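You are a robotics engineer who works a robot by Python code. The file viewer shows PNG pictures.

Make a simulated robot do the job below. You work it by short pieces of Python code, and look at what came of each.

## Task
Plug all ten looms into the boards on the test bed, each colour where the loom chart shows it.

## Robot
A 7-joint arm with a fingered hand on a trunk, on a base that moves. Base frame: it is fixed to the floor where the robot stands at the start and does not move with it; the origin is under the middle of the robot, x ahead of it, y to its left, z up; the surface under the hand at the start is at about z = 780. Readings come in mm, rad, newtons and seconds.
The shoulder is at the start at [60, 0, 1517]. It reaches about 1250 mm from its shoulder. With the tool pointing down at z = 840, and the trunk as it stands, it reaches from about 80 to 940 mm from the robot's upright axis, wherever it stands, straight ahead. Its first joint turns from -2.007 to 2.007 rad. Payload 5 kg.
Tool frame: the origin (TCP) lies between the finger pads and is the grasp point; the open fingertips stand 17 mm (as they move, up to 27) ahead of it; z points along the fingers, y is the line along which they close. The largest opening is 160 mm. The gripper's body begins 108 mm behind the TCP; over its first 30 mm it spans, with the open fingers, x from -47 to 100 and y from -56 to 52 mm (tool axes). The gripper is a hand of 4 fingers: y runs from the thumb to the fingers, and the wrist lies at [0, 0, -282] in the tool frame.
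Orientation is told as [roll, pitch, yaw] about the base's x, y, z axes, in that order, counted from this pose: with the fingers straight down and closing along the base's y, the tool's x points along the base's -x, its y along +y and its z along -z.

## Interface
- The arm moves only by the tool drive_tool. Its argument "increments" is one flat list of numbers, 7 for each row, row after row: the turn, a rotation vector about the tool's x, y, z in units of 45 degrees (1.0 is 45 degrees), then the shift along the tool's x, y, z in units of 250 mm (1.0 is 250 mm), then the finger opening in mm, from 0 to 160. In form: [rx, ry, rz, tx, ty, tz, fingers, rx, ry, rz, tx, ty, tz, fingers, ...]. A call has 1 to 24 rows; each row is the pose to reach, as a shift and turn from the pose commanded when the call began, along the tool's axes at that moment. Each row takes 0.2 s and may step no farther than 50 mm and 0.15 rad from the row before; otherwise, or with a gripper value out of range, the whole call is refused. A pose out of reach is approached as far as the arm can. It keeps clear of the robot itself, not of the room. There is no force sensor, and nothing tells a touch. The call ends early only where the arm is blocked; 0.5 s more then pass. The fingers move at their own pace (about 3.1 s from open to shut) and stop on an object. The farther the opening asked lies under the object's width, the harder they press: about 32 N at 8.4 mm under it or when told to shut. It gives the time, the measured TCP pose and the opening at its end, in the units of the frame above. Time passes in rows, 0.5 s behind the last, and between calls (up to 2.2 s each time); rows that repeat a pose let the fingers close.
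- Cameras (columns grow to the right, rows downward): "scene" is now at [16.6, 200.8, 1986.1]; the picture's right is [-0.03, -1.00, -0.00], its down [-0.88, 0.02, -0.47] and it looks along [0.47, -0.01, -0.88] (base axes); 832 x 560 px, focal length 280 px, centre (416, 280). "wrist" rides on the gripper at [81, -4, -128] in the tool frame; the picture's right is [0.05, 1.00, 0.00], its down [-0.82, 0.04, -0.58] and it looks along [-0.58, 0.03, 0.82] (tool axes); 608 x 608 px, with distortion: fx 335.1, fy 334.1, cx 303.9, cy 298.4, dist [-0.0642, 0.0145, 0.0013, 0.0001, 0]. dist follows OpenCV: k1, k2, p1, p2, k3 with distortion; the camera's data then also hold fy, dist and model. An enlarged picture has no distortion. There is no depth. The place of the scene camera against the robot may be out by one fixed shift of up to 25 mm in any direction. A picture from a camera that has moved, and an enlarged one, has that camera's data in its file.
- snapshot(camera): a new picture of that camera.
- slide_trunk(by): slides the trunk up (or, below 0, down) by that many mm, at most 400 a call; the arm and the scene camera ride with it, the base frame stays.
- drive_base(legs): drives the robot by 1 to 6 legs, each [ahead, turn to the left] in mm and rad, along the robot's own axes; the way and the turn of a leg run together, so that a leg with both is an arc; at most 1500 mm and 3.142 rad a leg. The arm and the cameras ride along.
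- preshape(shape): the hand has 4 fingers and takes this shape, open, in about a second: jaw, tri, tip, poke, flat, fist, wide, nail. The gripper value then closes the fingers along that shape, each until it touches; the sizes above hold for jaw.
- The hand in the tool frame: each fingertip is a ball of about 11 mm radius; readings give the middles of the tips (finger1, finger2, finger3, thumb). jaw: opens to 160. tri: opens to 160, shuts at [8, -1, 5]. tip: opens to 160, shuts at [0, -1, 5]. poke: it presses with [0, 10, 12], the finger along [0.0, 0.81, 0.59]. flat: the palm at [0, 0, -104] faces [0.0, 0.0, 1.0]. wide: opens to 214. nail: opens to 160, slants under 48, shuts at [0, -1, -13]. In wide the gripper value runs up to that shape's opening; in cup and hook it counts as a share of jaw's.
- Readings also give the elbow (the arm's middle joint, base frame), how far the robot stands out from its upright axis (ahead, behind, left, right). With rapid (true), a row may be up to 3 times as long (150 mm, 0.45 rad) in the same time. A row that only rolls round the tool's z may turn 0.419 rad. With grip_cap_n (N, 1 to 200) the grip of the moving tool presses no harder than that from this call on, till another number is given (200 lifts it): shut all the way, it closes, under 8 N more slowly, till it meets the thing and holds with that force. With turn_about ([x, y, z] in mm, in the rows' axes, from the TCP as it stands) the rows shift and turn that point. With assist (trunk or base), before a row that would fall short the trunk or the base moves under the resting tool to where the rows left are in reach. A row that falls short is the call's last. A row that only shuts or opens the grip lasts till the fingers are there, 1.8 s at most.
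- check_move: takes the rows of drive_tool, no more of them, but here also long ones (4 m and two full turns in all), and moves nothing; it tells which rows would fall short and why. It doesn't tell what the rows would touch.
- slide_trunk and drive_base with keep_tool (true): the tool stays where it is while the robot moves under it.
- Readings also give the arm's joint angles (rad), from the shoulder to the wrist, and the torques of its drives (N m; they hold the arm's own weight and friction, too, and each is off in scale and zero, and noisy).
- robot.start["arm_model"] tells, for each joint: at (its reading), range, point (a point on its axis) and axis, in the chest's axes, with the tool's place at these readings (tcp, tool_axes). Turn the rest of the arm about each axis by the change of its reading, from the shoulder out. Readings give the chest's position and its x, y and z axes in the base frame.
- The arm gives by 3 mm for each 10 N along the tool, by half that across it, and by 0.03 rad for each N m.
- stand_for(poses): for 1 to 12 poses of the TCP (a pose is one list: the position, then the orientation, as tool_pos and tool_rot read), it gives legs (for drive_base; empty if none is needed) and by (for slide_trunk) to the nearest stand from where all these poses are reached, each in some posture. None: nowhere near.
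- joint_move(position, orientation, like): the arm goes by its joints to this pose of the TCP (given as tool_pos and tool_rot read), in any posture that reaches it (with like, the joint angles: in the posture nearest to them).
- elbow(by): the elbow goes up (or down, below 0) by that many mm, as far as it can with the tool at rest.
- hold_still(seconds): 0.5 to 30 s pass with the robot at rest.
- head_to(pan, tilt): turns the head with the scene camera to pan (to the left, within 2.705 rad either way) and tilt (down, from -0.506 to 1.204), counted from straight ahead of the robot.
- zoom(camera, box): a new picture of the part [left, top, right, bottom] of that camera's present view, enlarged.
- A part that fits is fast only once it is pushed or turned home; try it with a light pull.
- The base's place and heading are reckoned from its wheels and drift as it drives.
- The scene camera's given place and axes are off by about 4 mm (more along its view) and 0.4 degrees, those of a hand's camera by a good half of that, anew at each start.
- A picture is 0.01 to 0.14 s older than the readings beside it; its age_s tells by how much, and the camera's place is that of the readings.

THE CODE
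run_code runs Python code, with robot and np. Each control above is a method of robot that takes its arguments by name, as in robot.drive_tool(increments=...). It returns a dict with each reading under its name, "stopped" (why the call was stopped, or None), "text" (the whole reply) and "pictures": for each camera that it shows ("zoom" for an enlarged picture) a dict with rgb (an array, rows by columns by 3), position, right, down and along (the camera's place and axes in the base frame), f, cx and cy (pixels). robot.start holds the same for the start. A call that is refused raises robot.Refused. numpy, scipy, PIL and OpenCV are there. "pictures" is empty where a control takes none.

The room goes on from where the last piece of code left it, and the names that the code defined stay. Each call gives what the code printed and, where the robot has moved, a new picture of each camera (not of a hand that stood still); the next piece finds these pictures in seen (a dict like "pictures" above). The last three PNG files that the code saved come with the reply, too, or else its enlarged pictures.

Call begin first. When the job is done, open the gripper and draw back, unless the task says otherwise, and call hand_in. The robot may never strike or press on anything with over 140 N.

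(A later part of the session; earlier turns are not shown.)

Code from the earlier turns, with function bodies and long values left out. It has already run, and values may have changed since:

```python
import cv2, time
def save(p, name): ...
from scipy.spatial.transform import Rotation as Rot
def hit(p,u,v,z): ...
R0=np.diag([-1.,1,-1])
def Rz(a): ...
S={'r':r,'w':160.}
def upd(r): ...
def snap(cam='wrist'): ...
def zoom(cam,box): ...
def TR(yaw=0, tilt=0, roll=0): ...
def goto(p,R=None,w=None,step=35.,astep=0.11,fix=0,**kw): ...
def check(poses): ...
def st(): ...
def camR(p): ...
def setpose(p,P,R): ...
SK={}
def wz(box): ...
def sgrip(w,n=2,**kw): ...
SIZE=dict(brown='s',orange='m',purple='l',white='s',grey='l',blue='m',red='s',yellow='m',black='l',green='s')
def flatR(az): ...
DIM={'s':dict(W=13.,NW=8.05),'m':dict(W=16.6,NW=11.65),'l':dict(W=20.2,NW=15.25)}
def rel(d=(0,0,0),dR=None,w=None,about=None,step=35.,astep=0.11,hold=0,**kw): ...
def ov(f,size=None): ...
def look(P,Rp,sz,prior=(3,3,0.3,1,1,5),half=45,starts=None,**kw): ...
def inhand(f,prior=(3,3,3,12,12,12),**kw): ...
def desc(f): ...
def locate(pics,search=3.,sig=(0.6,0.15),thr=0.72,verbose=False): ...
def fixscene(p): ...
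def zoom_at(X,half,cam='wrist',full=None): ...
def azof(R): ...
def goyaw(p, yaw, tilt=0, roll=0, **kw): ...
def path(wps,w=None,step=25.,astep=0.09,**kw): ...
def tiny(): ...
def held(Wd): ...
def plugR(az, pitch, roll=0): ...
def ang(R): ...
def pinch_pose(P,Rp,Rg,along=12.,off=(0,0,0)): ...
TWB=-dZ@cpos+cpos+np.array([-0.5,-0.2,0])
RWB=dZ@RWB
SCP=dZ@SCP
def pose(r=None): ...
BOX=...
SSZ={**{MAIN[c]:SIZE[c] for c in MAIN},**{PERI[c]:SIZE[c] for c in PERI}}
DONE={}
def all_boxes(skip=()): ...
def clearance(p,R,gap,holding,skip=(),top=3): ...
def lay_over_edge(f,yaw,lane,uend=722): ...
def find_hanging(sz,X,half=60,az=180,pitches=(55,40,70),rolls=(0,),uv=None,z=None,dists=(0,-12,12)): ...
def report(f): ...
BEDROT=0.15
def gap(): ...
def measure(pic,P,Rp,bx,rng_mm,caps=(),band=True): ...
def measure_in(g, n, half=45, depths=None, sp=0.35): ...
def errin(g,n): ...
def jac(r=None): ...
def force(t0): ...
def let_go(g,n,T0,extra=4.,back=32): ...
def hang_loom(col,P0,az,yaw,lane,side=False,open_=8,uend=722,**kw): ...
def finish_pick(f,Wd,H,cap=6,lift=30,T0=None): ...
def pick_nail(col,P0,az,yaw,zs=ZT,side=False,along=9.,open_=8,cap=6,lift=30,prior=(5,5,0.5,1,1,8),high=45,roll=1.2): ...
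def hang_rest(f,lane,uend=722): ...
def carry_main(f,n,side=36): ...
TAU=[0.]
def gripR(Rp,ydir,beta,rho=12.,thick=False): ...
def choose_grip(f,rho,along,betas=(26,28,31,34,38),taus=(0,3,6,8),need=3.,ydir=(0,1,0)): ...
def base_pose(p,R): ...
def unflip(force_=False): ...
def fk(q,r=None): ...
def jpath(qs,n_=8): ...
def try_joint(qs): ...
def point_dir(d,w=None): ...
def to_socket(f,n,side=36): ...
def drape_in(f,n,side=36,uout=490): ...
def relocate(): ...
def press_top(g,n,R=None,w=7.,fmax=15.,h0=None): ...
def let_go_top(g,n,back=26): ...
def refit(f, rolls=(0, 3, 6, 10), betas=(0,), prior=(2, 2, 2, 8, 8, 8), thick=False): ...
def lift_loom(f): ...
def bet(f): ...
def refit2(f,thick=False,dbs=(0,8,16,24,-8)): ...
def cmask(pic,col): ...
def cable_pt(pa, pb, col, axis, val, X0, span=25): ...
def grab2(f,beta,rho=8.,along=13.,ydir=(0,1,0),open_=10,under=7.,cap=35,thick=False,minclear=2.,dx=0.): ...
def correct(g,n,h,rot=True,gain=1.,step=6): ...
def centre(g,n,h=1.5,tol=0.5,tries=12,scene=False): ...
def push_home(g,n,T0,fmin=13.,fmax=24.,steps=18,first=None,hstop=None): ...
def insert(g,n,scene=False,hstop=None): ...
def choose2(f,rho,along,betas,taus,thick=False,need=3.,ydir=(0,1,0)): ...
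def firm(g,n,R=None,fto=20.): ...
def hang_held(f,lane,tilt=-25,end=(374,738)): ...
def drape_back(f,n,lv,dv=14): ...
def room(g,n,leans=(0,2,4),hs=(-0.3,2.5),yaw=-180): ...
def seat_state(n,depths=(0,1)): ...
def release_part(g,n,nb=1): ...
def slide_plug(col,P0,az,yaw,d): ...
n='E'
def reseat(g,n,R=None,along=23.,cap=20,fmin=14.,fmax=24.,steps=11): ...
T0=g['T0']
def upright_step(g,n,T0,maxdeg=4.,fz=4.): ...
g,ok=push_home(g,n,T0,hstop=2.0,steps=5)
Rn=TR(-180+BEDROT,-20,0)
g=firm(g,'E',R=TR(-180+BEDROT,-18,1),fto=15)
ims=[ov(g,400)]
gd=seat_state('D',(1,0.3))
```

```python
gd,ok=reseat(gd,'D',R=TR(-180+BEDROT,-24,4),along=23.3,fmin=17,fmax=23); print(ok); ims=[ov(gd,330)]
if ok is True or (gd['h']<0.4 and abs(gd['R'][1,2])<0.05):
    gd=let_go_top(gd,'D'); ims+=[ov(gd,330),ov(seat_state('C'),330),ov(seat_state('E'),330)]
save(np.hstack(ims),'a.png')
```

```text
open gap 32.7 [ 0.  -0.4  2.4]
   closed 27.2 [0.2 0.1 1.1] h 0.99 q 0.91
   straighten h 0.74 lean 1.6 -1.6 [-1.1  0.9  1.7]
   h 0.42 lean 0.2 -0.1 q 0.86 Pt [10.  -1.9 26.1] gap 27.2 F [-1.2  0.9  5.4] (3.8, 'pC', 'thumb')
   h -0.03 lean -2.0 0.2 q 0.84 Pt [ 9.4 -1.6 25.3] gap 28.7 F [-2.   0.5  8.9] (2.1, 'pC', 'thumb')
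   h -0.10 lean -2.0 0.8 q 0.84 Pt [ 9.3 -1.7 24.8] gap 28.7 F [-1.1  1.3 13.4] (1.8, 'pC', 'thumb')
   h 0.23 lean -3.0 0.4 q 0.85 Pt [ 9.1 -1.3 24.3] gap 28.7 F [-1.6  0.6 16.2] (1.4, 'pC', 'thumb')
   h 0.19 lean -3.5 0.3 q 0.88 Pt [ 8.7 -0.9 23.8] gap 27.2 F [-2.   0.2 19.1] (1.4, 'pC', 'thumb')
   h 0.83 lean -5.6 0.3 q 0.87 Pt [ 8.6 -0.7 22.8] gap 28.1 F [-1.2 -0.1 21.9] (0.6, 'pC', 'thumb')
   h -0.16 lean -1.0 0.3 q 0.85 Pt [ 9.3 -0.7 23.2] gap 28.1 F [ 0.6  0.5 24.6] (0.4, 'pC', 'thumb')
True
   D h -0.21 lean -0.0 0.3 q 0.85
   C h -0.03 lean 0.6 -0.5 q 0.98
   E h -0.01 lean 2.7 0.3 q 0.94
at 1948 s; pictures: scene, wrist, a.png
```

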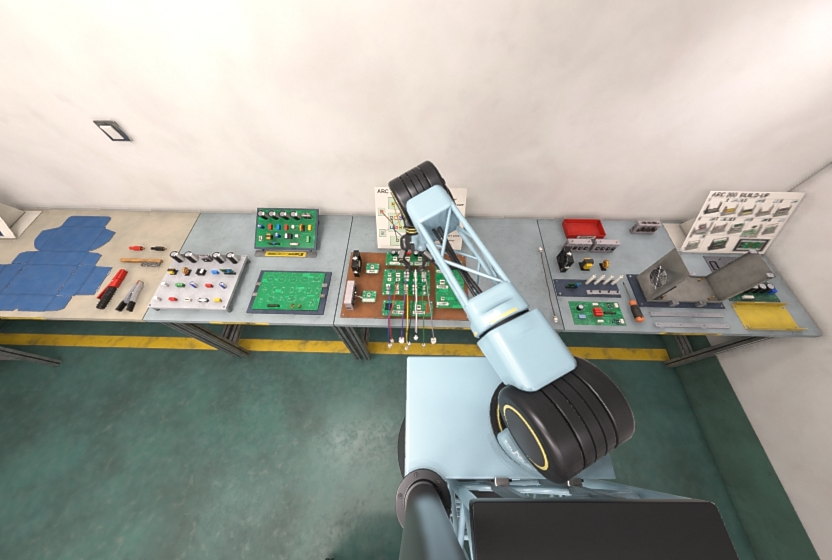

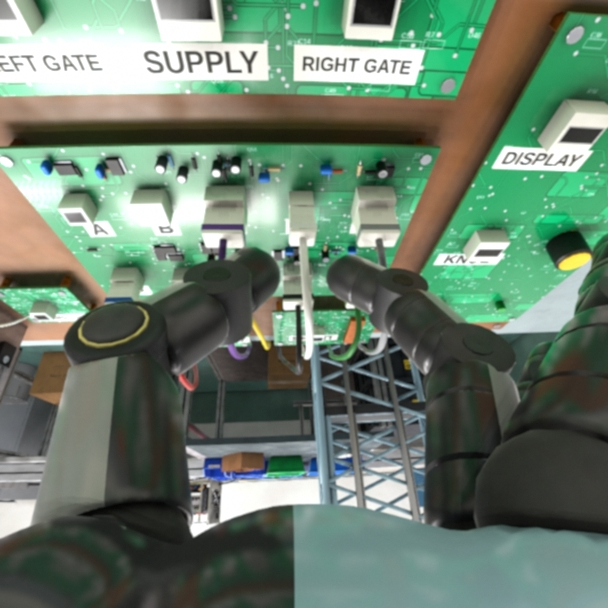

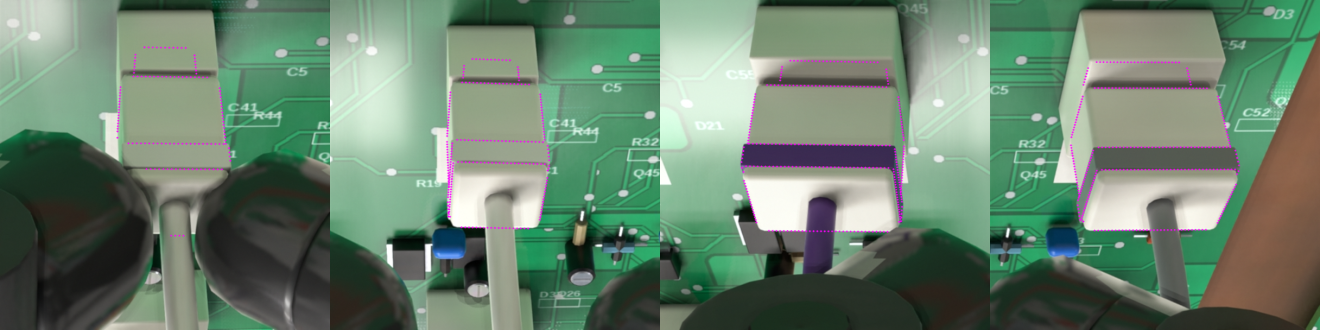

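```python
sgrip(30,2); rel([45,0,130]); goto([640,300,1120],TR(-120,0)); goto([520,221,1150],TR(0,10),w=27); upd(robot.elbow(by=300)); st()
HOME=np.array(S['r']['robot x, y, heading']); TRUNK0=S['r']['trunk travel left (down, up)'][1]; print(HOME,S['r']['chest position'])
r=upd(robot.drive_base(legs=[[-40,0],[0,-np.radians(91.4)],[-400,0]])); st(); print(r['robot x, y, heading'],RWB@np.r_[r['robot x, y, heading'][:2],0]+TWB,RWB@r['elbow']+TWB,r['stands out'])
upd(robot.head_to(pan=0.5,tilt=1.0))
tiny()
```

```text
t 1961.1 p [ 519.3  222.1 1149.9] z [-0.171 -0.004 -0.985] y [-0.004  1.    -0.004] w 26.6 q [0.169, 0.635, 0.173, 2.182, -0.216, 0.515, -1.372] trunk 164.0
[ 27.6   217.     -0.145] [31.0, 217.6, 1469.9]
t 1968.2 p [ -58.2   83.2 1149.2] z [-0.004  0.174 -0.985] y [ 1.    -0.001 -0.004] w 26.6 q [0.171, 0.635, 0.175, 2.182, -0.218, 0.515, -1.37] trunk 165.0
[50.2, 614.7, -1.72] [-56.995 614.251   0.   ] [ -97.377  222.188 1848.   ] [639.0, 310.0, 350.0, 350.0]
at 1970 s; pictures: scene, wrist, t.png
```

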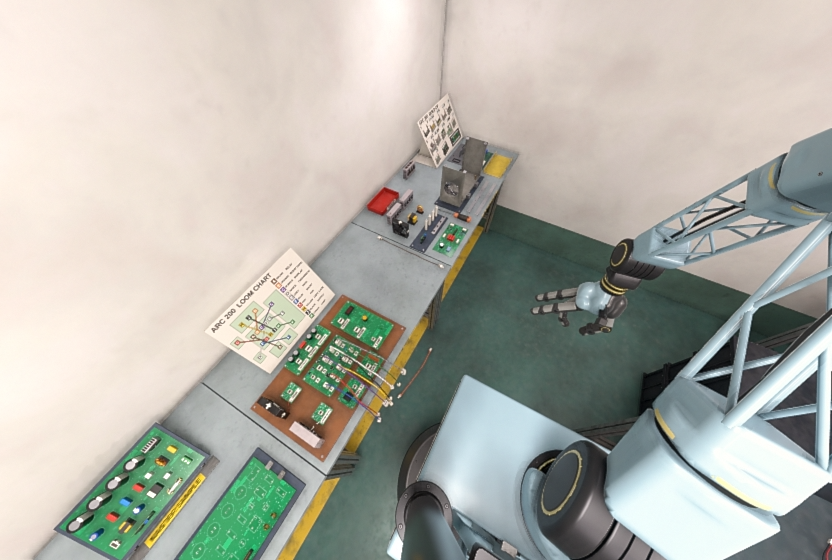

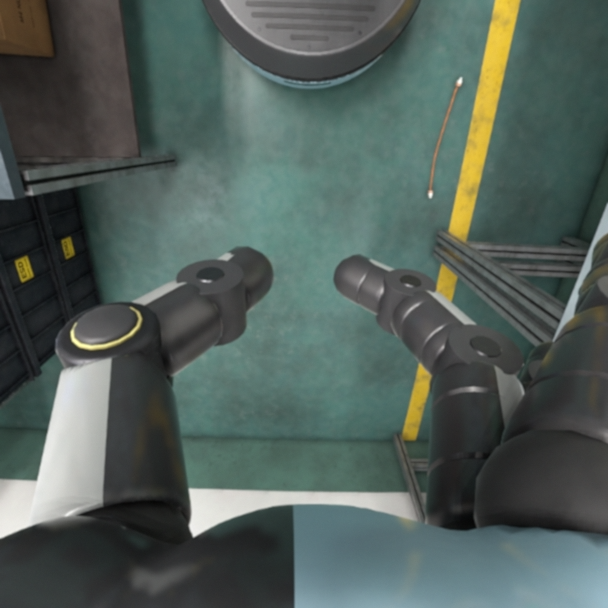

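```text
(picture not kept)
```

```python
upd(robot.slide_trunk(by=-400)); upd(robot.slide_trunk(by=-320)); st(); print(S['r']['chest position'],S['r']['trunk travel left (down, up)'])
print(check([([200,60,350],TR(-93)),([420,0,150],TR(-93)),([426,-5,0],TR(-93))]))
upd(robot.preshape(shape='nail'))
goto([180,50,380],TR(-93),w=27); print(RWB@S['r']['elbow']+TWB)
goto([330,15,220],TR(-93),w=27); print(RWB@S['r']['elbow']+TWB); st()
z=zoom_at([426,-10,6],60); save(z,'a.png')
```

```text
t 1979.3 p [-59.6  84.2 431.5] z [-0.004  0.172 -0.985] y [ 1.    -0.001 -0.004] w 26.6 q [0.171, 0.634, 0.176, 2.182, -0.218, 0.517, -1.368] trunk 885.0
[48.1, 614.0, 751.3] [-105.0, 885.0]
every row is in reach
fingertips at the last pose, as now bent (base frame): [[552.0, -77.0, 13.0], [447.0, -84.0, -8.0], [539.0, -135.0, 13.0], [398.0, -73.0, -6.0]]
[  80.493  202.907 1081.6  ]
[175.832 144.702 918.8  ]
t 1985.2 p [329.4  14.  222.5] z [ 0.  0. -1.] y [ 0.999 -0.051  0.   ] w 28.2 q [-0.48, 1.14, 0.162, 1.674, -0.421, 0.363, -0.555] trunk 885.0
at 1985 s; pictures: scene, wrist, a.png
```

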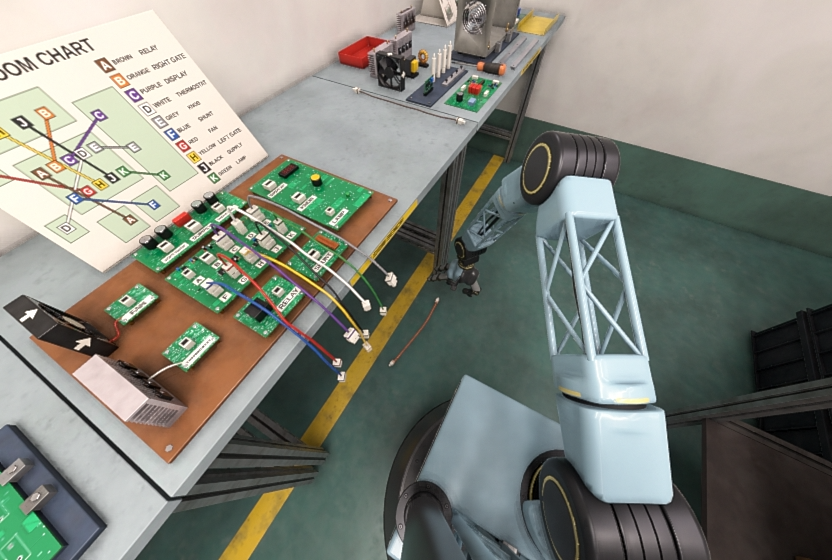

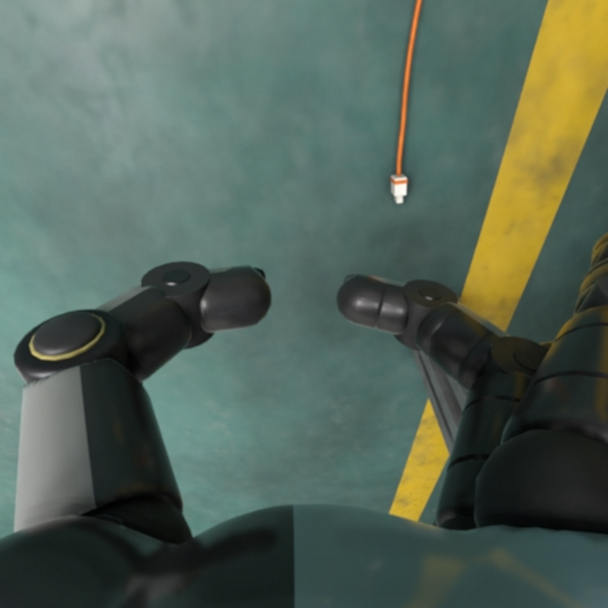

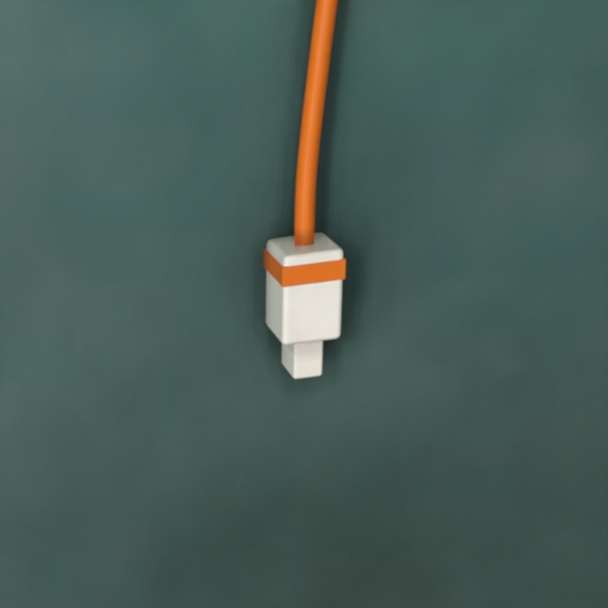

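```python
import inspect
print(pose())
```

```text
(array([329.39,  13.95, 222.5 ]), array([[ 0.051,  0.999,  0.   ],
       [ 0.999, -0.051,  0.   ],
       [ 0.   ,  0.   , -1.   ]]))
at 1985 s; pictures: none, as the robot has not moved
```

```python
print(DIM, SIZE)
full=snap('wrist'); save(full,'a.png')
z=zoom_at(np.array([426,-10,8.]),45); save(z,'b.png')
```

```text
{'s': {'W': 13.0, 'NW': 8.05}, 'm': {'W': 16.6, 'NW': 11.65}, 'l': {'W': 20.2, 'NW': 15.25}} {'brown': 's', 'orange': 'm', 'purple': 'l', 'white': 's', 'grey': 'l', 'blue': 'm', 'red': 's', 'yellow': 'm', 'black': 'l', 'green': 's'}
at 1985 s; pictures: a.png, b.png
```

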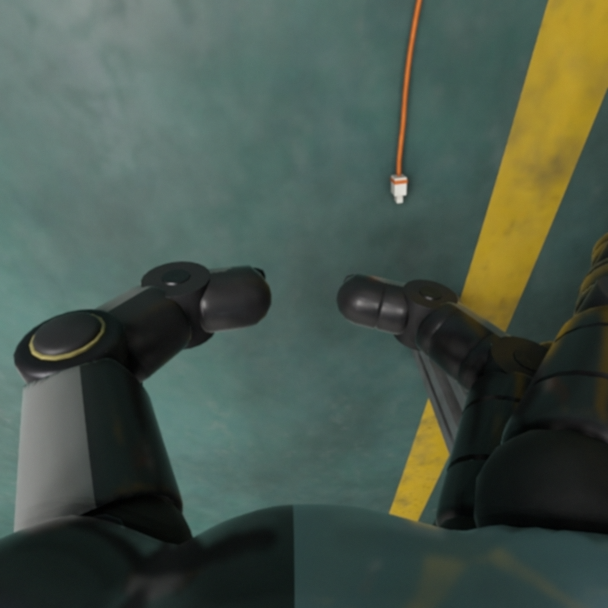

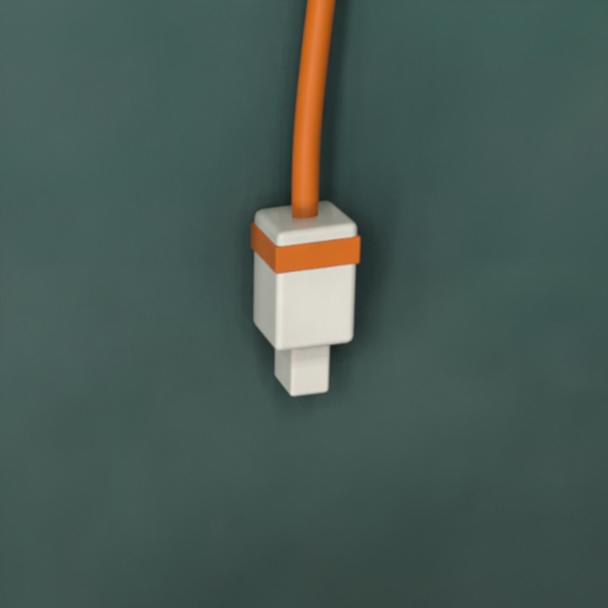

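```python
ims=[]
for side in (False,True):
    H=16.6 if side else 12.05
    P=hit(z,311,340,0.3+H); P[2]=0.3+H/2
    Rp=flatR(-95)@Rz(90 if side else 0)
    f=look(P,Rp,'m',prior=(8,8,2,1,1,8))
    print(side,f['P'].round(1),azof(f['R']),f['q'])
    ims.append(ov(f,500))
save(np.hstack(ims),'a.png')
```

```text
False [428.5 -13.1   7.3] -86.52898245402342 0.28644252188354413
True [426.6 -12.    9.3] -82.82795417445702 0.8705882352941177
at 1985 s; pictures: a.png
```

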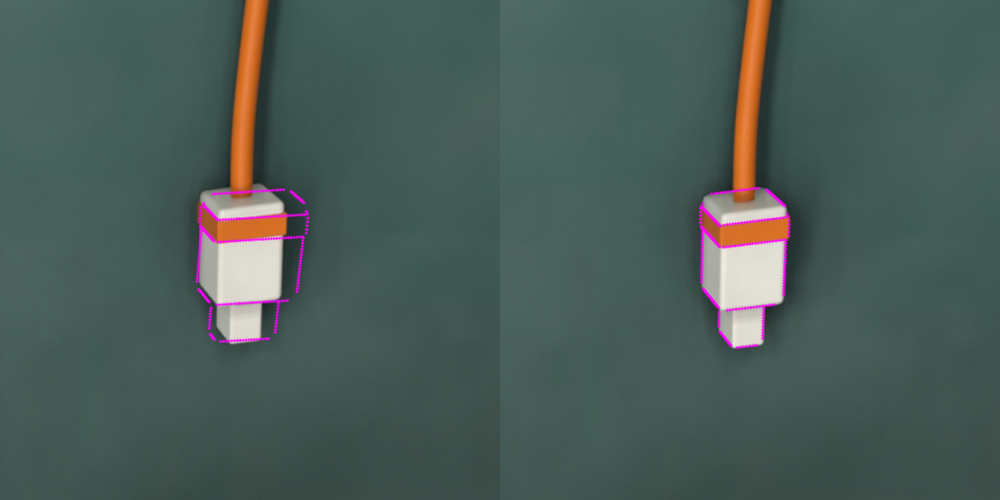

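```python
f=pick_nail('orange',f['P'],-83,-83,zs=0.3,side=True,prior=(5,5,1.5,1,1,8))
save(ov(f,500),'a.png'); st()
```

```text
found [426.9 -11.9   9.1] -82.7 0.97
 at grip Pt [-8.81  0.62 -9.81] nose_t [-0.998  0.001 -0.059] wid_t [-0.059 -0.02   0.998] q 0.91 [-0.9  0.2  2.5]
 held 31.3 Pt [ -8.59  -1.77 -10.61] nose_t [-0.997 -0.014 -0.07 ] wid_t [-0.069 -0.031  0.997] q 0.96
t 1994.8 p [427.1  -2.4  26.2] z [ 0.025  0.004 -1.   ] y [0.992 0.125 0.025] w 8.2 q [-0.459, 1.616, 0.387, 1.131, -0.794, 0.52, -0.515] trunk 884.0
at 1995 s; pictures: scene, wrist, a.png
```

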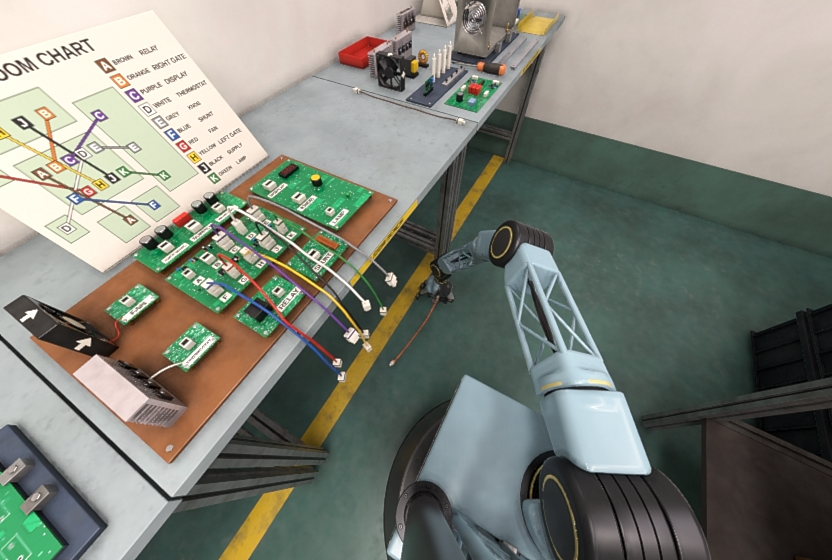

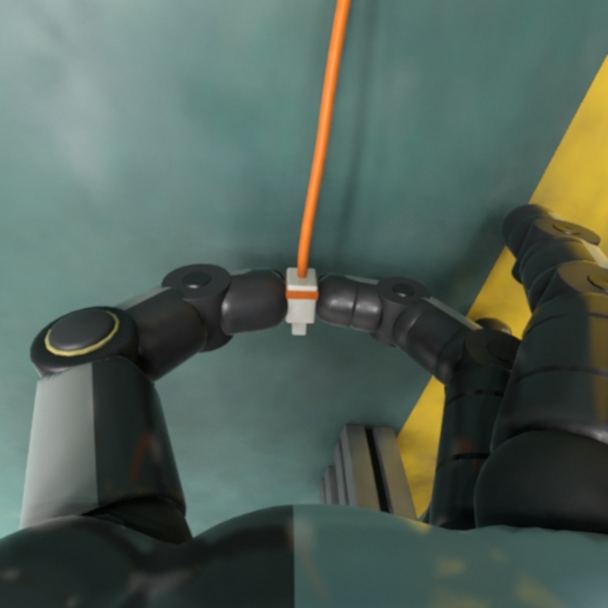

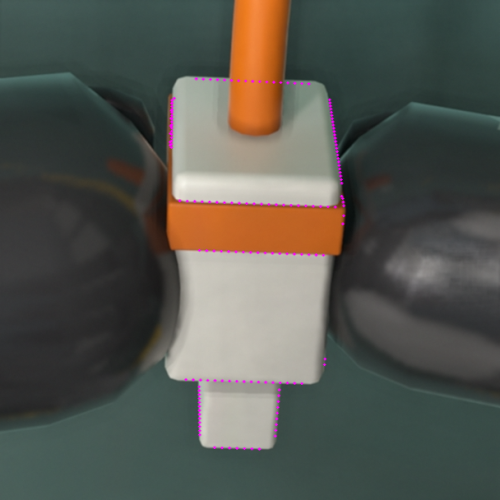

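```python
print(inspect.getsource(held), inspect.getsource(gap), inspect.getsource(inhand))
Rh=TR(-83,0,1.2)
path([([400,5,100],Rh),([330,15,220],Rh)],step=14); held(f['Wd']); st()
f=inhand(f); f['Wd']=12.; print(desc(f))
path([([180,50,380],Rh)],step=16); held(f['Wd']); st()
f=inhand(f); f['Wd']=12.; print(desc(f))
save(ov(f,400),'a.png')
```

```text
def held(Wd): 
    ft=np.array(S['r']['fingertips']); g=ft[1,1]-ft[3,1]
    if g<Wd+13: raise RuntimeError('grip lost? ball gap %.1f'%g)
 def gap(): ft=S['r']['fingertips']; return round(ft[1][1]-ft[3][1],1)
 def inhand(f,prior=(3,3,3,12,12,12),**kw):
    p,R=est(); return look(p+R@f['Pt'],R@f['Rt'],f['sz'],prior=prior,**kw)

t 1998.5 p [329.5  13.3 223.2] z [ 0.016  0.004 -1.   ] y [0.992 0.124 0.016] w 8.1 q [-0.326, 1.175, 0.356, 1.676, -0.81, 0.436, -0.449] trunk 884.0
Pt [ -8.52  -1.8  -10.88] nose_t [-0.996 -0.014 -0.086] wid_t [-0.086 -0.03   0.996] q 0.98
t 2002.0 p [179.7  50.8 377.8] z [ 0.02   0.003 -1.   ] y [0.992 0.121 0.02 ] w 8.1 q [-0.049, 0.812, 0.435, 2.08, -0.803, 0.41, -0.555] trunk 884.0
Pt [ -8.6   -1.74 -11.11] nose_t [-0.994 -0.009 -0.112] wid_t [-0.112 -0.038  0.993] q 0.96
at 2002 s; pictures: scene, wrist, a.png
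```

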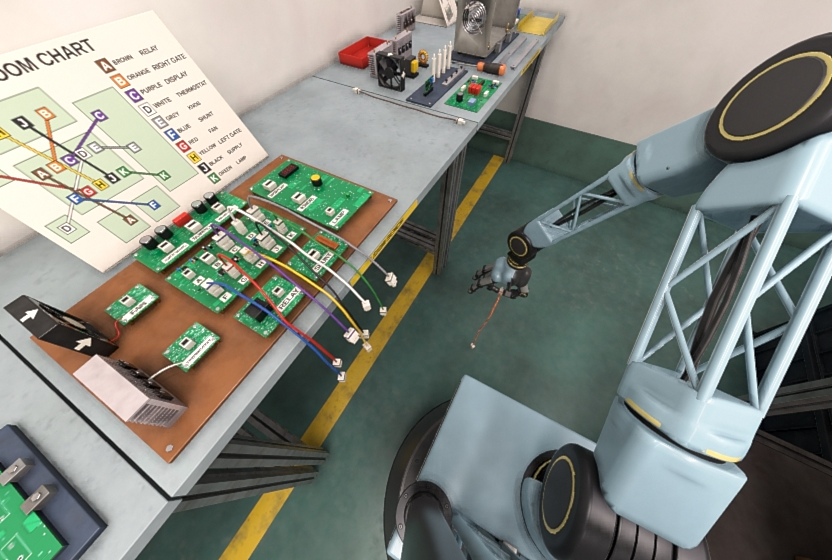

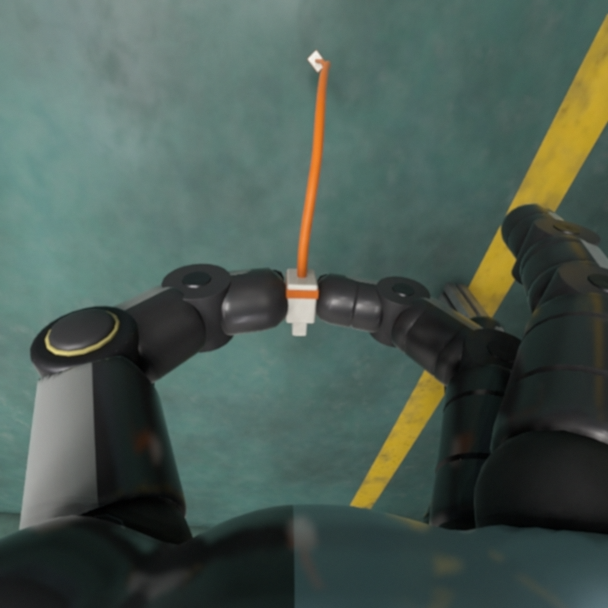

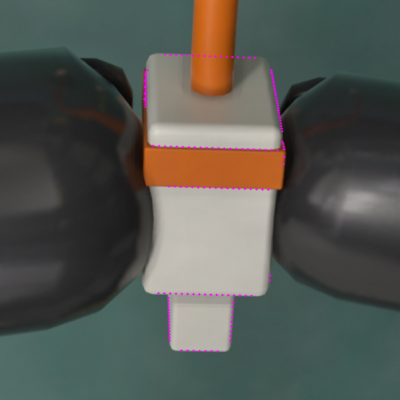

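```python
path([([60,40,480],Rh),([-40,40,560],Rh)],step=16); held(12.); st()
upd(robot.slide_trunk(by=400)); held(12.); st()
upd(robot.slide_trunk(by=320)); held(12.); st()
f=inhand(f); f['Wd']=12.; print(desc(f))
print(S['r']['text'])
save(ov(f,400),'a.png')
```

```text
t 2007.7 p [-40.4  40.5 558.6] z [ 0.02   0.001 -1.   ] y [0.992 0.121 0.02 ] w 8.1 q [0.473, 0.428, 0.557, 2.18, -0.347, 0.621, -1.344] trunk 884.0
t 2013.3 p [-40.3  41.2 958.5] z [ 0.02   0.003 -1.   ] y [0.992 0.121 0.02 ] w 8.1 q [0.469, 0.424, 0.553, 2.178, -0.342, 0.625, -1.349] trunk 484.0
t 2017.9 p [ -39.6   40.6 1278.2] z [ 0.02   0.003 -1.   ] y [0.992 0.121 0.02 ] w 8.1 q [0.471, 0.422, 0.555, 2.178, -0.34, 0.627, -1.349] trunk 164.0
Pt [ -8.77  -1.73 -11.15] nose_t [-0.99  -0.004 -0.139] wid_t [-0.139 -0.048  0.989] q 0.99
time: 2017.9
tool_pos: [-29.1, 46.3, 1278.2]
tool_rot: [0.02, 0.001, -1.618]
grip_width: 8.1
shape: nail
fingertips: [[29.9, 94.2, 4.3], [0.0, 13.0, -11.6], [-30.8, 94.5, 4.8], [-0.1, -18.3, -15.3]]
joint angles: [0.471, 0.422, 0.555, 2.178, -0.34, 0.627, -1.349]
joint torques: [1.96, -31.86, 3.31, -10.45, 0.5, -0.3, -0.1]
elbow: [-83.0, 347.6, 1910.0]
trunk travel left (down, up): [-826.0, 164.0]
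robot x, y, heading: [50.1, 614.3, -1.718]
stands out: [639.0, 310.0, 398.0, 350.0]
chest position: [49.0, 614.6, 1469.4]
chest axes: [[-0.1486, -0.9889, 0.0002], [0.9889, -0.1486, -0.0002], [0.0002, 0.0002, 1.0]]
head pan, tilt: [0.499, 0.998]
at 2018 s; pictures: scene, wrist, a.png
```

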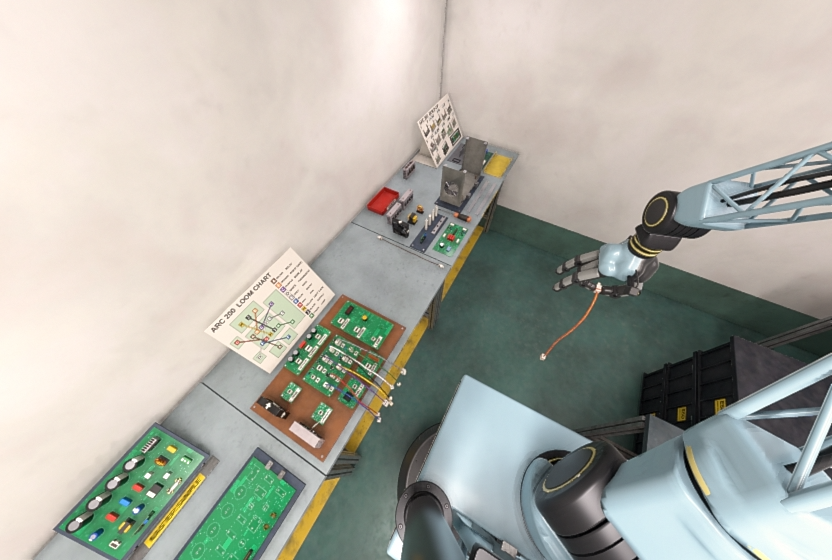

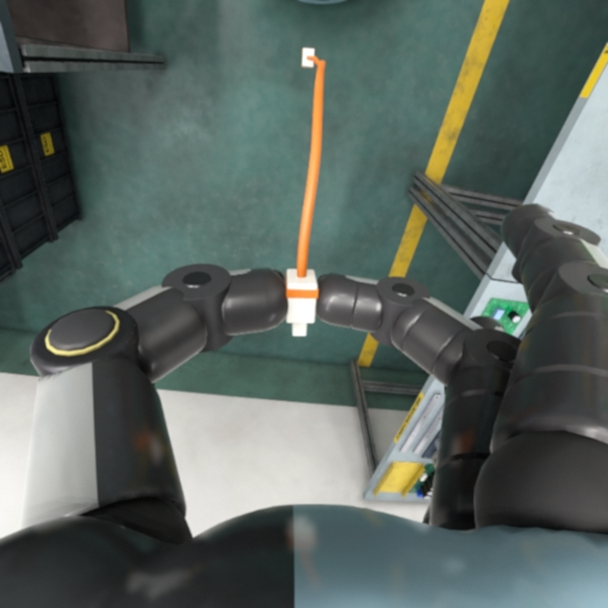

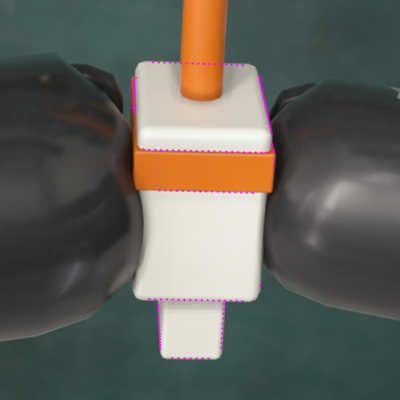

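```python
upd(robot.drive_base(legs=[[400,0]])); held(12.); print(S['r']['robot x, y, heading'],S['r']['stopped'])
upd(robot.drive_base(legs=[[0,float(np.radians(91.4))],[40,0]])); held(12.); print(S['r']['robot x, y, heading'],S['r']['stopped'],HOME)
upd(robot.head_to(pan=0,tilt=1.05)); st()
f=inhand(f); f['Wd']=12.; print(desc(f))
save(ov(f,400),'a.png')
```

```text
[-4.6, 216.2, -1.708] None
[35.0, 215.4, -0.106] None [ 27.6   217.     -0.145]
t 2028.9 p [ 566.5  261.2 1278.3] z [-0.001  0.021 -1.   ] y [-0.162  0.987  0.021] w 8.1 q [0.471, 0.424, 0.555, 2.178, -0.34, 0.627, -1.349] trunk 166.0
Pt [ -8.71  -1.8  -11.97] nose_t [-0.989  0.003 -0.148] wid_t [-0.148 -0.061  0.987] q 0.98
at 2029 s; pictures: scene, wrist, a.png
```

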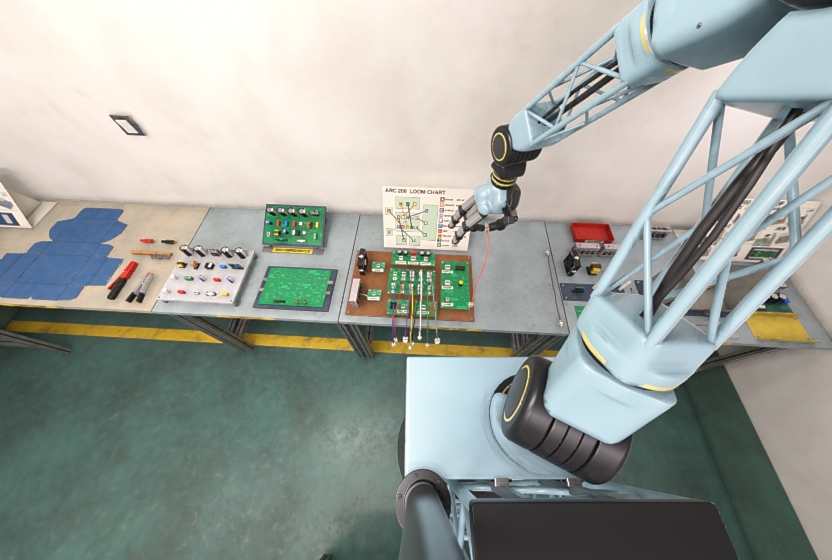

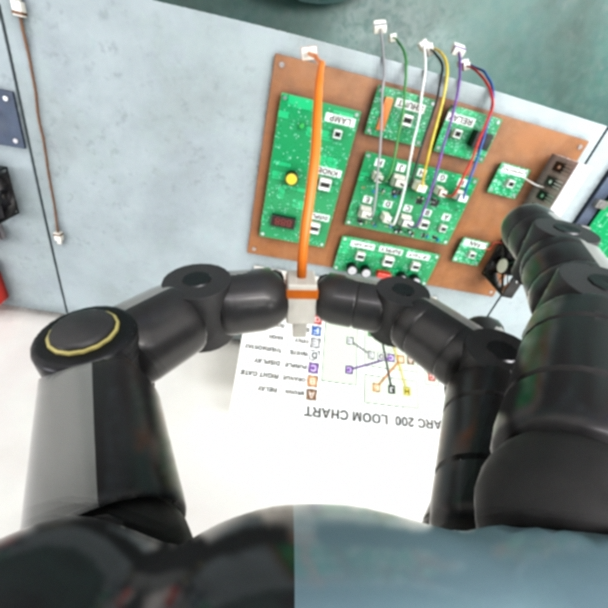

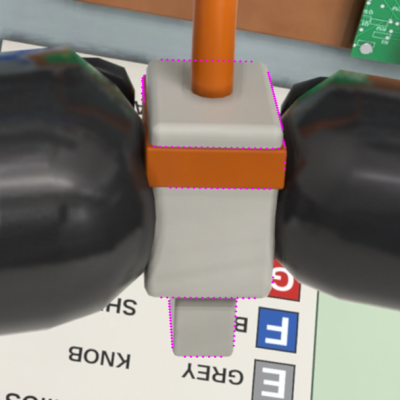

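```python
print(RWB,TWB,SCP)
scs=[fixscene(zoom('scene',b)) for b in ([360,248,440,302],[415,248,495,302],[360,272,440,326],[415,272,495,326])]
L=locate(scs,search=22,sig=(15,1),thr=0.65,verbose=True)
L=locate([setpose(s_,L['P'],L['R']) for s_ in scs],search=2,sig=(15,1),thr=0.65,verbose=True)
dRw=L['R']@camR(scs[0]).T
print(L['P']-scs[0]['position'],np.degrees(Rot.from_matrix(dRw).as_rotvec()),L['n'])
save(scs[0],'a.png')
```

```text
[[ 0.986 -0.168  0.   ]
 [ 0.168  0.986  0.   ]
 [ 0.     0.     1.   ]] [-3.171 -0.142  0.   ] [ 2.841 13.114 -6.4  ]
locate n 549 med 0.086 corr [ 1.48  3.81 -0.54  0.   -0.04 -0.22]
locate n 549 med 0.086 corr [-0.02 -0.   -0.05 -0.   -0.    0.  ]
[ 1.462  3.812 -0.587] [ 0.002 -0.043 -0.216] 548
at 2029 s; pictures: a.png
```

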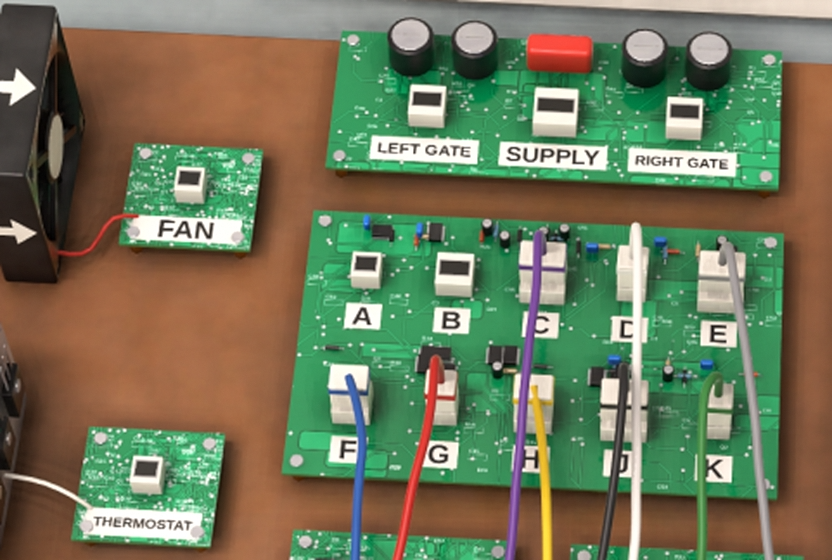

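```python
yawc=np.degrees(Rot.from_matrix(dRw).as_rotvec())[2]; dZ=Rz(yawc); cpos=scs[0]['position'].copy(); shift=L['P']-cpos; shift[2]=0
cpos[2]=0
TWB=dZ@(TWB-cpos)+cpos+shift; RWB=dZ@RWB; SCP=dZ@SCP
scs=[fixscene(zoom('scene',b)) for b in ([360,248,440,302],[415,248,495,302],[360,272,440,326],[415,272,495,326])]
L=locate(scs,search=2,sig=(15,1),thr=0.65,verbose=True)
L=locate([wz([250,60,450,260]),wz([350,60,550,260])],search=5,sig=(5,0.5),verbose=True)
tiny()
```

```text
locate n 561 med 0.086 corr [ 0.14  0.   -0.46  0.   -0.04  0.  ]
locate n 243 med 0.076 corr [ 0.64 -0.2   0.85 -0.01  0.03  0.04]
at 2029 s; pictures: t.png
```

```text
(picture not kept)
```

```python
z1=wz([270,15,360,105]); z2=fixscene(zoom('scene',[440,215,545,320]))
save(np.hstack([cv2.resize(z1['rgb'],(560,560)),z2['rgb']]),'a.png')
```

```text
at 2029 s; pictures: a.png
```

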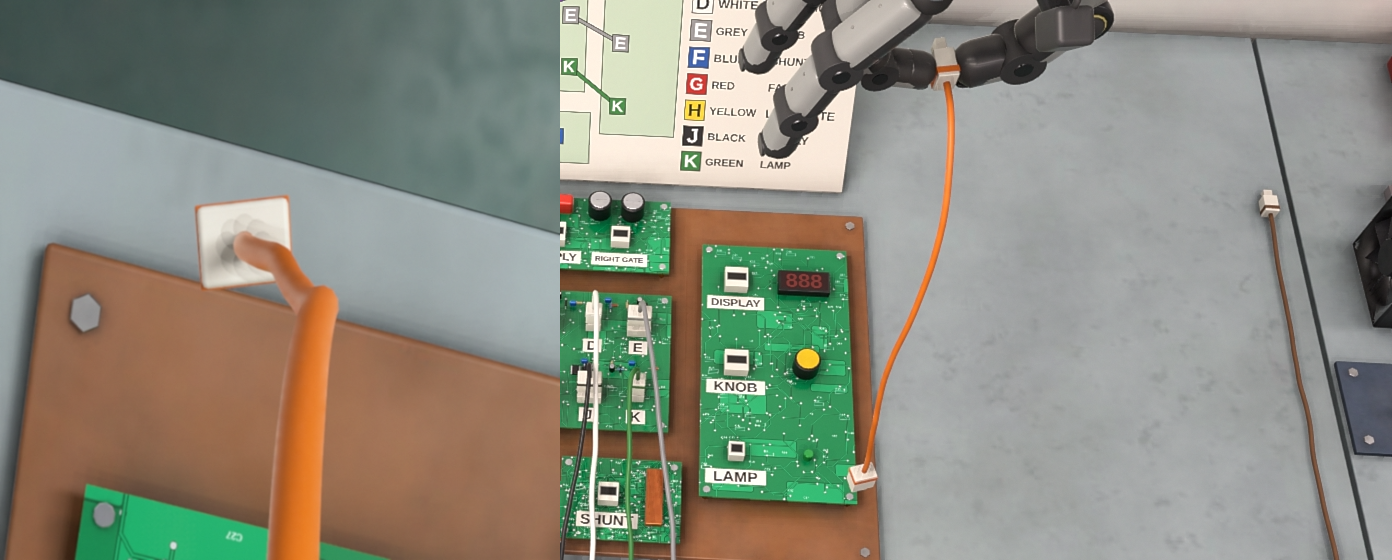

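```python
lane=110
goto([580,lane,1230],TR(0),step=20); held(12.); upd(robot.hold_still(seconds=1.0))
lay_over_edge(f,0,lane,722)
upd(robot.preshape(shape='tip')); upd(robot.elbow(by=300))
goyaw([430,lane,900],0,w=32); goto([385,lane,800],TR(0,0),w=32)
z=zoom_at(np.array([385,lane,718.]),70); save(z,'a.png'); st()
```

```text
t 2056.2 p [383.7 111.2 800.6] z [-0.     0.003 -1.   ] y [-0.003  1.     0.003] w 32.3 q [0.314, 1.379, -0.066, 2.185, -0.166, -0.424, -1.691] trunk 166.0
at 2056 s; pictures: scene, wrist, a.png
```

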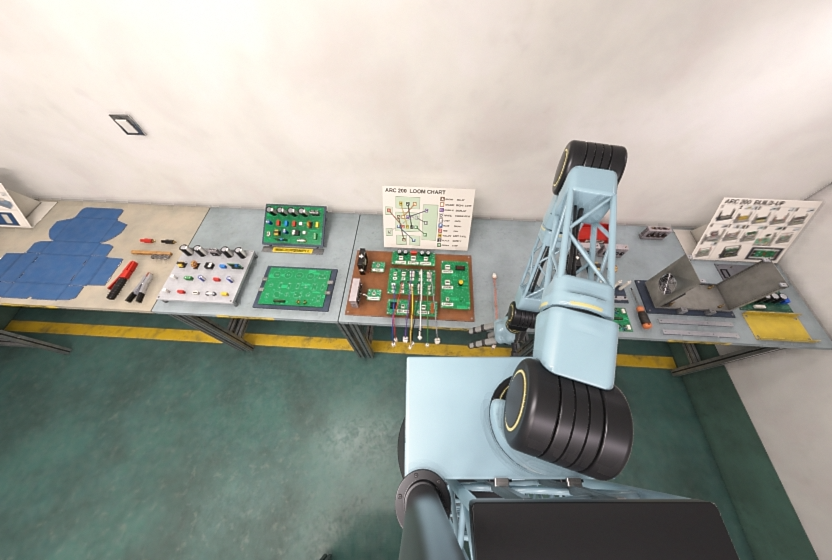

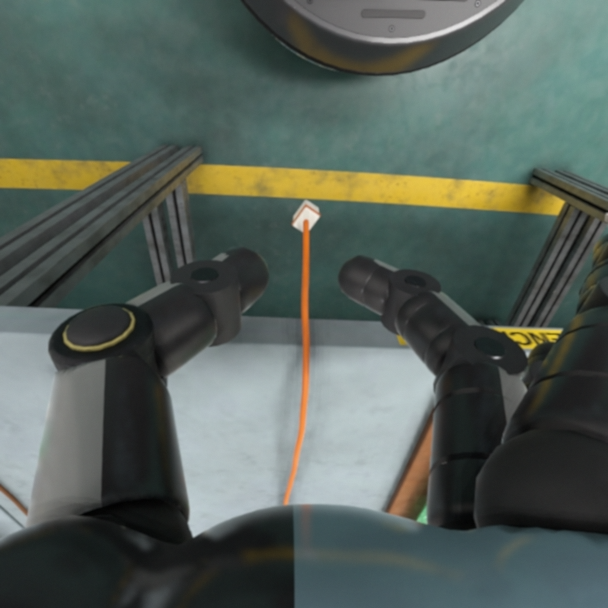

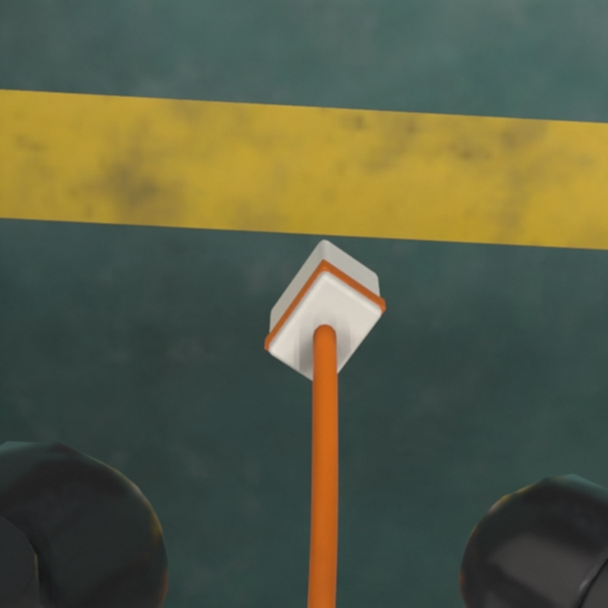

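```python
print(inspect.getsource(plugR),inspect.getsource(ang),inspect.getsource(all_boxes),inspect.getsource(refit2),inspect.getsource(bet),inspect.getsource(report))
print(BOX)
f=find_hanging('m',[385,lane,718.],z=z,uv=(325,315),pitches=(80,88,70),rolls=(50,-50),dists=(0,-15,15))
save(ov(f,500),'a.png'); print(f['R'].round(2))
```

```text
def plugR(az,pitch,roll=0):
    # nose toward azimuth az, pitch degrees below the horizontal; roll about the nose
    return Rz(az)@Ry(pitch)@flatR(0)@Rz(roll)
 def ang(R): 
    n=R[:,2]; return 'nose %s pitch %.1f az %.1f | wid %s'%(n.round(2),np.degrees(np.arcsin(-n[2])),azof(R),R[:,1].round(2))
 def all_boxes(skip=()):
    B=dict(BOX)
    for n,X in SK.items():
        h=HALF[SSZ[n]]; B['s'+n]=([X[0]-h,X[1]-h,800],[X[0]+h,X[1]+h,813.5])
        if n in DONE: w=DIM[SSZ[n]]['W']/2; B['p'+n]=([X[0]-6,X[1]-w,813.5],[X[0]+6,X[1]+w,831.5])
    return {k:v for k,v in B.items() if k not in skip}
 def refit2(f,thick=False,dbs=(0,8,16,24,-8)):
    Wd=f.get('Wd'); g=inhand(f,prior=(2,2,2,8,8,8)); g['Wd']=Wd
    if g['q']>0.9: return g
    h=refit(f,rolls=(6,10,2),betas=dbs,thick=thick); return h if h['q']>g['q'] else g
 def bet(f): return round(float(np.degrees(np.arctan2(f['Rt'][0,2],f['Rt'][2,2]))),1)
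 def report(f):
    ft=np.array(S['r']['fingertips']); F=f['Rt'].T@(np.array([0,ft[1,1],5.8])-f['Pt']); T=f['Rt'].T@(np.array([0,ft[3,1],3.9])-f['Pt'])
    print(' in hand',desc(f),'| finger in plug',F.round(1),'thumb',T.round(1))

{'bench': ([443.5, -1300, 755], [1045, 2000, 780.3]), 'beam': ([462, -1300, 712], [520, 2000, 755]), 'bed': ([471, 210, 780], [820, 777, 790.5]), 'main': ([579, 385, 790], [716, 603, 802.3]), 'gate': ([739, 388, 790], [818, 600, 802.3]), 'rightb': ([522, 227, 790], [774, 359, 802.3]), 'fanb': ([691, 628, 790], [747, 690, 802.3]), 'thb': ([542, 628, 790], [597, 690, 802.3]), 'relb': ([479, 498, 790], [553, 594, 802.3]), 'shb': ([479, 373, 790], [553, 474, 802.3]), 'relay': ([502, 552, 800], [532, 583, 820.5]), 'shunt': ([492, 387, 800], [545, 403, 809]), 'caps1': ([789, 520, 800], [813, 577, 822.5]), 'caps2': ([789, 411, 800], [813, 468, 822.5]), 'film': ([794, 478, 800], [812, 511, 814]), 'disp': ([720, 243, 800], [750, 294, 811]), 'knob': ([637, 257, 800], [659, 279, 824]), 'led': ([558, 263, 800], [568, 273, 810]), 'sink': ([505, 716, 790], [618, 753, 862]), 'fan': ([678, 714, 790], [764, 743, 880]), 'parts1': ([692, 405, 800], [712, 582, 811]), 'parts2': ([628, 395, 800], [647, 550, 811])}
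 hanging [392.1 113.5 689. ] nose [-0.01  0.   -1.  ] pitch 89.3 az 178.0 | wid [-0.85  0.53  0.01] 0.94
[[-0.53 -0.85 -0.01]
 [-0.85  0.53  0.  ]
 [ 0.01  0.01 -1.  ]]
at 2056 s; pictures: a.png
```

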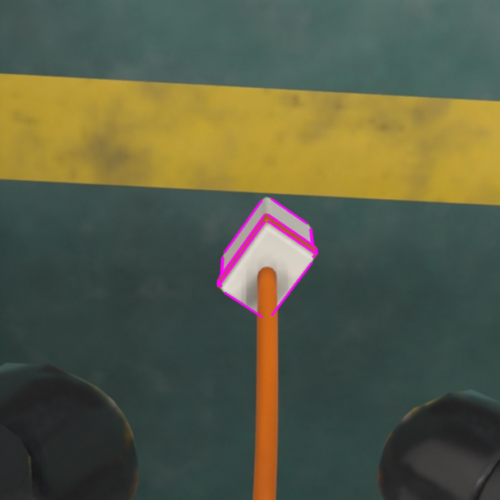

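```python
def plan_room(n,yaw,beta,rho,along,thick,tau=0,h=-0.3,top=3):
    sz=SSZ[n]; Wd=12. if thick else DIM[sz]['W']; t0=TAU[0]; TAU[0]=tau
    Rp=R0.copy(); Rg=gripR(Rp,TR(yaw)[:,1],beta,rho,thick); TAU[0]=t0
    p=pinch_pose(SK[n]+[0,0,h],Rp,Rg,along)
    return p,Rg,clearance(p,Rg,Wd+17,True,skip=('s'+n,'p'+n),top=top),clearance(p,Rg,Wd+30,False,skip=('s'+n,'p'+n),top=1)
for beta in (15,20,25,30):
    for rho in (4,8,12):
        p,Rg,c,c2=plan_room('B',-90,beta,rho,13,True); print(beta,rho,c,c2)
beta=choose2(f,8,13,(20,25,30),(0,5,-5,10,-10,14,-14),thick=True)
print(DONE); tiny()
```

```text
15 4 [(0.2, 'caps1', 'outer+30'), (1.0, 'sLG', 'outer+30'), (5.3, 'parts1', 'finger')] [(5.7, 'parts1', 'finger')]
15 8 [(3.8, 'caps1', 'outer+30'), (6.3, 'parts1', 'finger'), (7.7, 'sLG', 'outer+30')] [(7.2, 'parts1', 'finger')]
15 12 [(7.4, 'parts1', 'finger'), (9.3, 'caps1', 'outer+30'), (10.2, 'main', 'thumb')] [(6.8, 'parts2', 'thumb')]
20 4 [(-1.6, 'sLG', 'outer+30'), (-0.4, 'caps1', 'outer+30'), (5.3, 'parts1', 'finger')] [(5.8, 'parts1', 'finger')]
20 8 [(2.0, 'caps1', 'outer+30'), (5.2, 'sLG', 'outer+30'), (6.4, 'parts1', 'finger')] [(7.3, 'parts1', 'finger')]
20 12 [(7.0, 'caps1', 'outer+30'), (7.4, 'parts1', 'finger'), (10.2, 'main', 'thumb')] [(6.8, 'parts2', 'thumb')]
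25 4 [(-4.0, 'sLG', 'outer+30'), (-0.6, 'caps1', 'outer+30'), (5.3, 'parts1', 'finger')] [(5.3, 'caps1', 'outer+30')]
25 8 [(0.5, 'caps1', 'outer+30'), (2.8, 'sLG', 'outer+30'), (6.4, 'parts1', 'finger')] [(7.3, 'parts1', 'finger')]
25 12 [(4.9, 'caps1', 'outer+30'), (7.4, 'parts1', 'finger'), (9.5, 'sLG', 'outer+30')] [(6.6, 'parts2', 'thumb')]
30 4 [(-6.4, 'sLG', 'outer+30'), (-0.8, 'caps1', 'outer+30'), (4.8, 'gate', 'outer+30')] [(2.2, 'caps1', 'outer+30')]
30 8 [(-0.7, 'caps1', 'outer+30'), (0.4, 'sLG', 'outer+30'), (6.4, 'parts1', 'finger')] [(7.3, 'parts1', 'finger')]
30 12 [(2.9, 'caps1', 'outer+30'), (7.2, 'sLG', 'outer+30'), (7.5, 'parts1', 'finger')] [(6.5, 'parts2', 'thumb')]
Traceback (most recent call last):
  File "code218", line 9, in <module>
    beta=choose2(f,8,13,(20,25,30),(0,5,-5,10,-10,14,-14),thick=True)
  File "code170", line 8, in choose2
    raise RuntimeError('no grip found')
RuntimeError: no grip found
at 2056 s; pictures: none, as the robot has not moved
```

```python
for beta in (15,20):
    for tau in (0,-10,10,-14,14,-18,18,-22,22,-32,32):
        TAU[0]=tau; Rg=gripR(f['R'],(0,1,0),beta,11,True); p=pinch_pose(f['P'],f['R'],Rg,13)
        print(beta,tau,Rg[:,1].round(2),clearance(p,Rg,45,False,top=1),clearance(p,Rg,29,True,top=1))
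tiny()
```

```text
15 0 [0.52 0.83 0.19] [(-24.4, 'bench', 'outer-30')] [(-15.4, 'beam', 'outer-30')]
15 -10 [0.66 0.73 0.18] [(-24.6, 'bench', 'outer-30')] [(-25.3, 'beam', 'outer-30')]
15 10 [0.37 0.91 0.19] [(-18.4, 'bench', 'outer-30')] [(-9.1, 'bench', 'outer-30')]
15 -14 [0.71 0.68 0.18] [(-24.6, 'bench', 'outer-30')] [(-27.2, 'beam', 'outer-30')]
15 14 [0.3  0.93 0.19] [(-14.4, 'bench', 'outer-30')] [(-5.1, 'bench', 'outer-30')]
15 -18 [0.75 0.63 0.18] [(-24.6, 'bench', 'outer-30')] [(-28.6, 'beam', 'outer-30')]
15 18 [0.24 0.95 0.19] [(-10.4, 'bench', 'outer-30')] [(-0.7, 'bench', 'outer-30')]
15 -22 [0.79 0.58 0.18] [(-24.6, 'bench', 'outer-30')] [(-31.0, 'beam', 'outer-30')]
15 22 [0.17 0.97 0.19] [(-3.5, 'bench', 'outer-30')] [(4.1, 'bench', 'outer-30')]
15 -32 [0.88 0.43 0.18] [(-31.4, 'beam', 'outer+30')] [(-31.8, 'beam', 'outer-30')]
15 32 [-0.    0.98  0.19] [(15.9, 'bench', 'outer-30')] [(17.0, 'bench', 'outer-30')]
20 0 [0.52 0.83 0.19] [(-23.0, 'bench', 'outer-30')] [(-14.4, 'beam', 'outer-30')]
20 -10 [0.66 0.73 0.18] [(-23.1, 'bench', 'outer-30')] [(-24.4, 'beam', 'outer-30')]
20 10 [0.37 0.91 0.19] [(-17.3, 'bench', 'outer-30')] [(-7.5, 'bench', 'outer-30')]
20 -14 [0.71 0.68 0.18] [(-23.2, 'bench', 'outer-30')] [(-27.7, 'beam', 'outer-30')]
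20 14 [0.3  0.93 0.19] [(-13.0, 'bench', 'outer-30')] [(-3.1, 'bench', 'outer-30')]
20 -18 [0.75 0.63 0.18] [(-23.2, 'bench', 'outer-30')] [(-29.6, 'beam', 'outer-30')]
20 18 [0.24 0.95 0.19] [(-8.9, 'bench', 'outer-30')] [(1.1, 'bench', 'outer-30')]
20 -22 [0.79 0.58 0.18] [(-23.3, 'bench', 'outer-30')] [(-29.9, 'beam', 'outer-30')]
20 22 [0.17 0.97 0.19] [(-2.1, 'bench', 'outer-30')] [(5.8, 'bench', 'outer-30')]
20 -32 [0.88 0.43 0.18] [(-31.6, 'beam', 'outer+30')] [(-32.1, 'beam', 'outer-30')]
20 32 [-0.    0.98  0.19] [(18.0, 'bench', 'outer-30')] [(18.7, 'bench', 'outer-30')]
at 2056 s; pictures: t.png
```

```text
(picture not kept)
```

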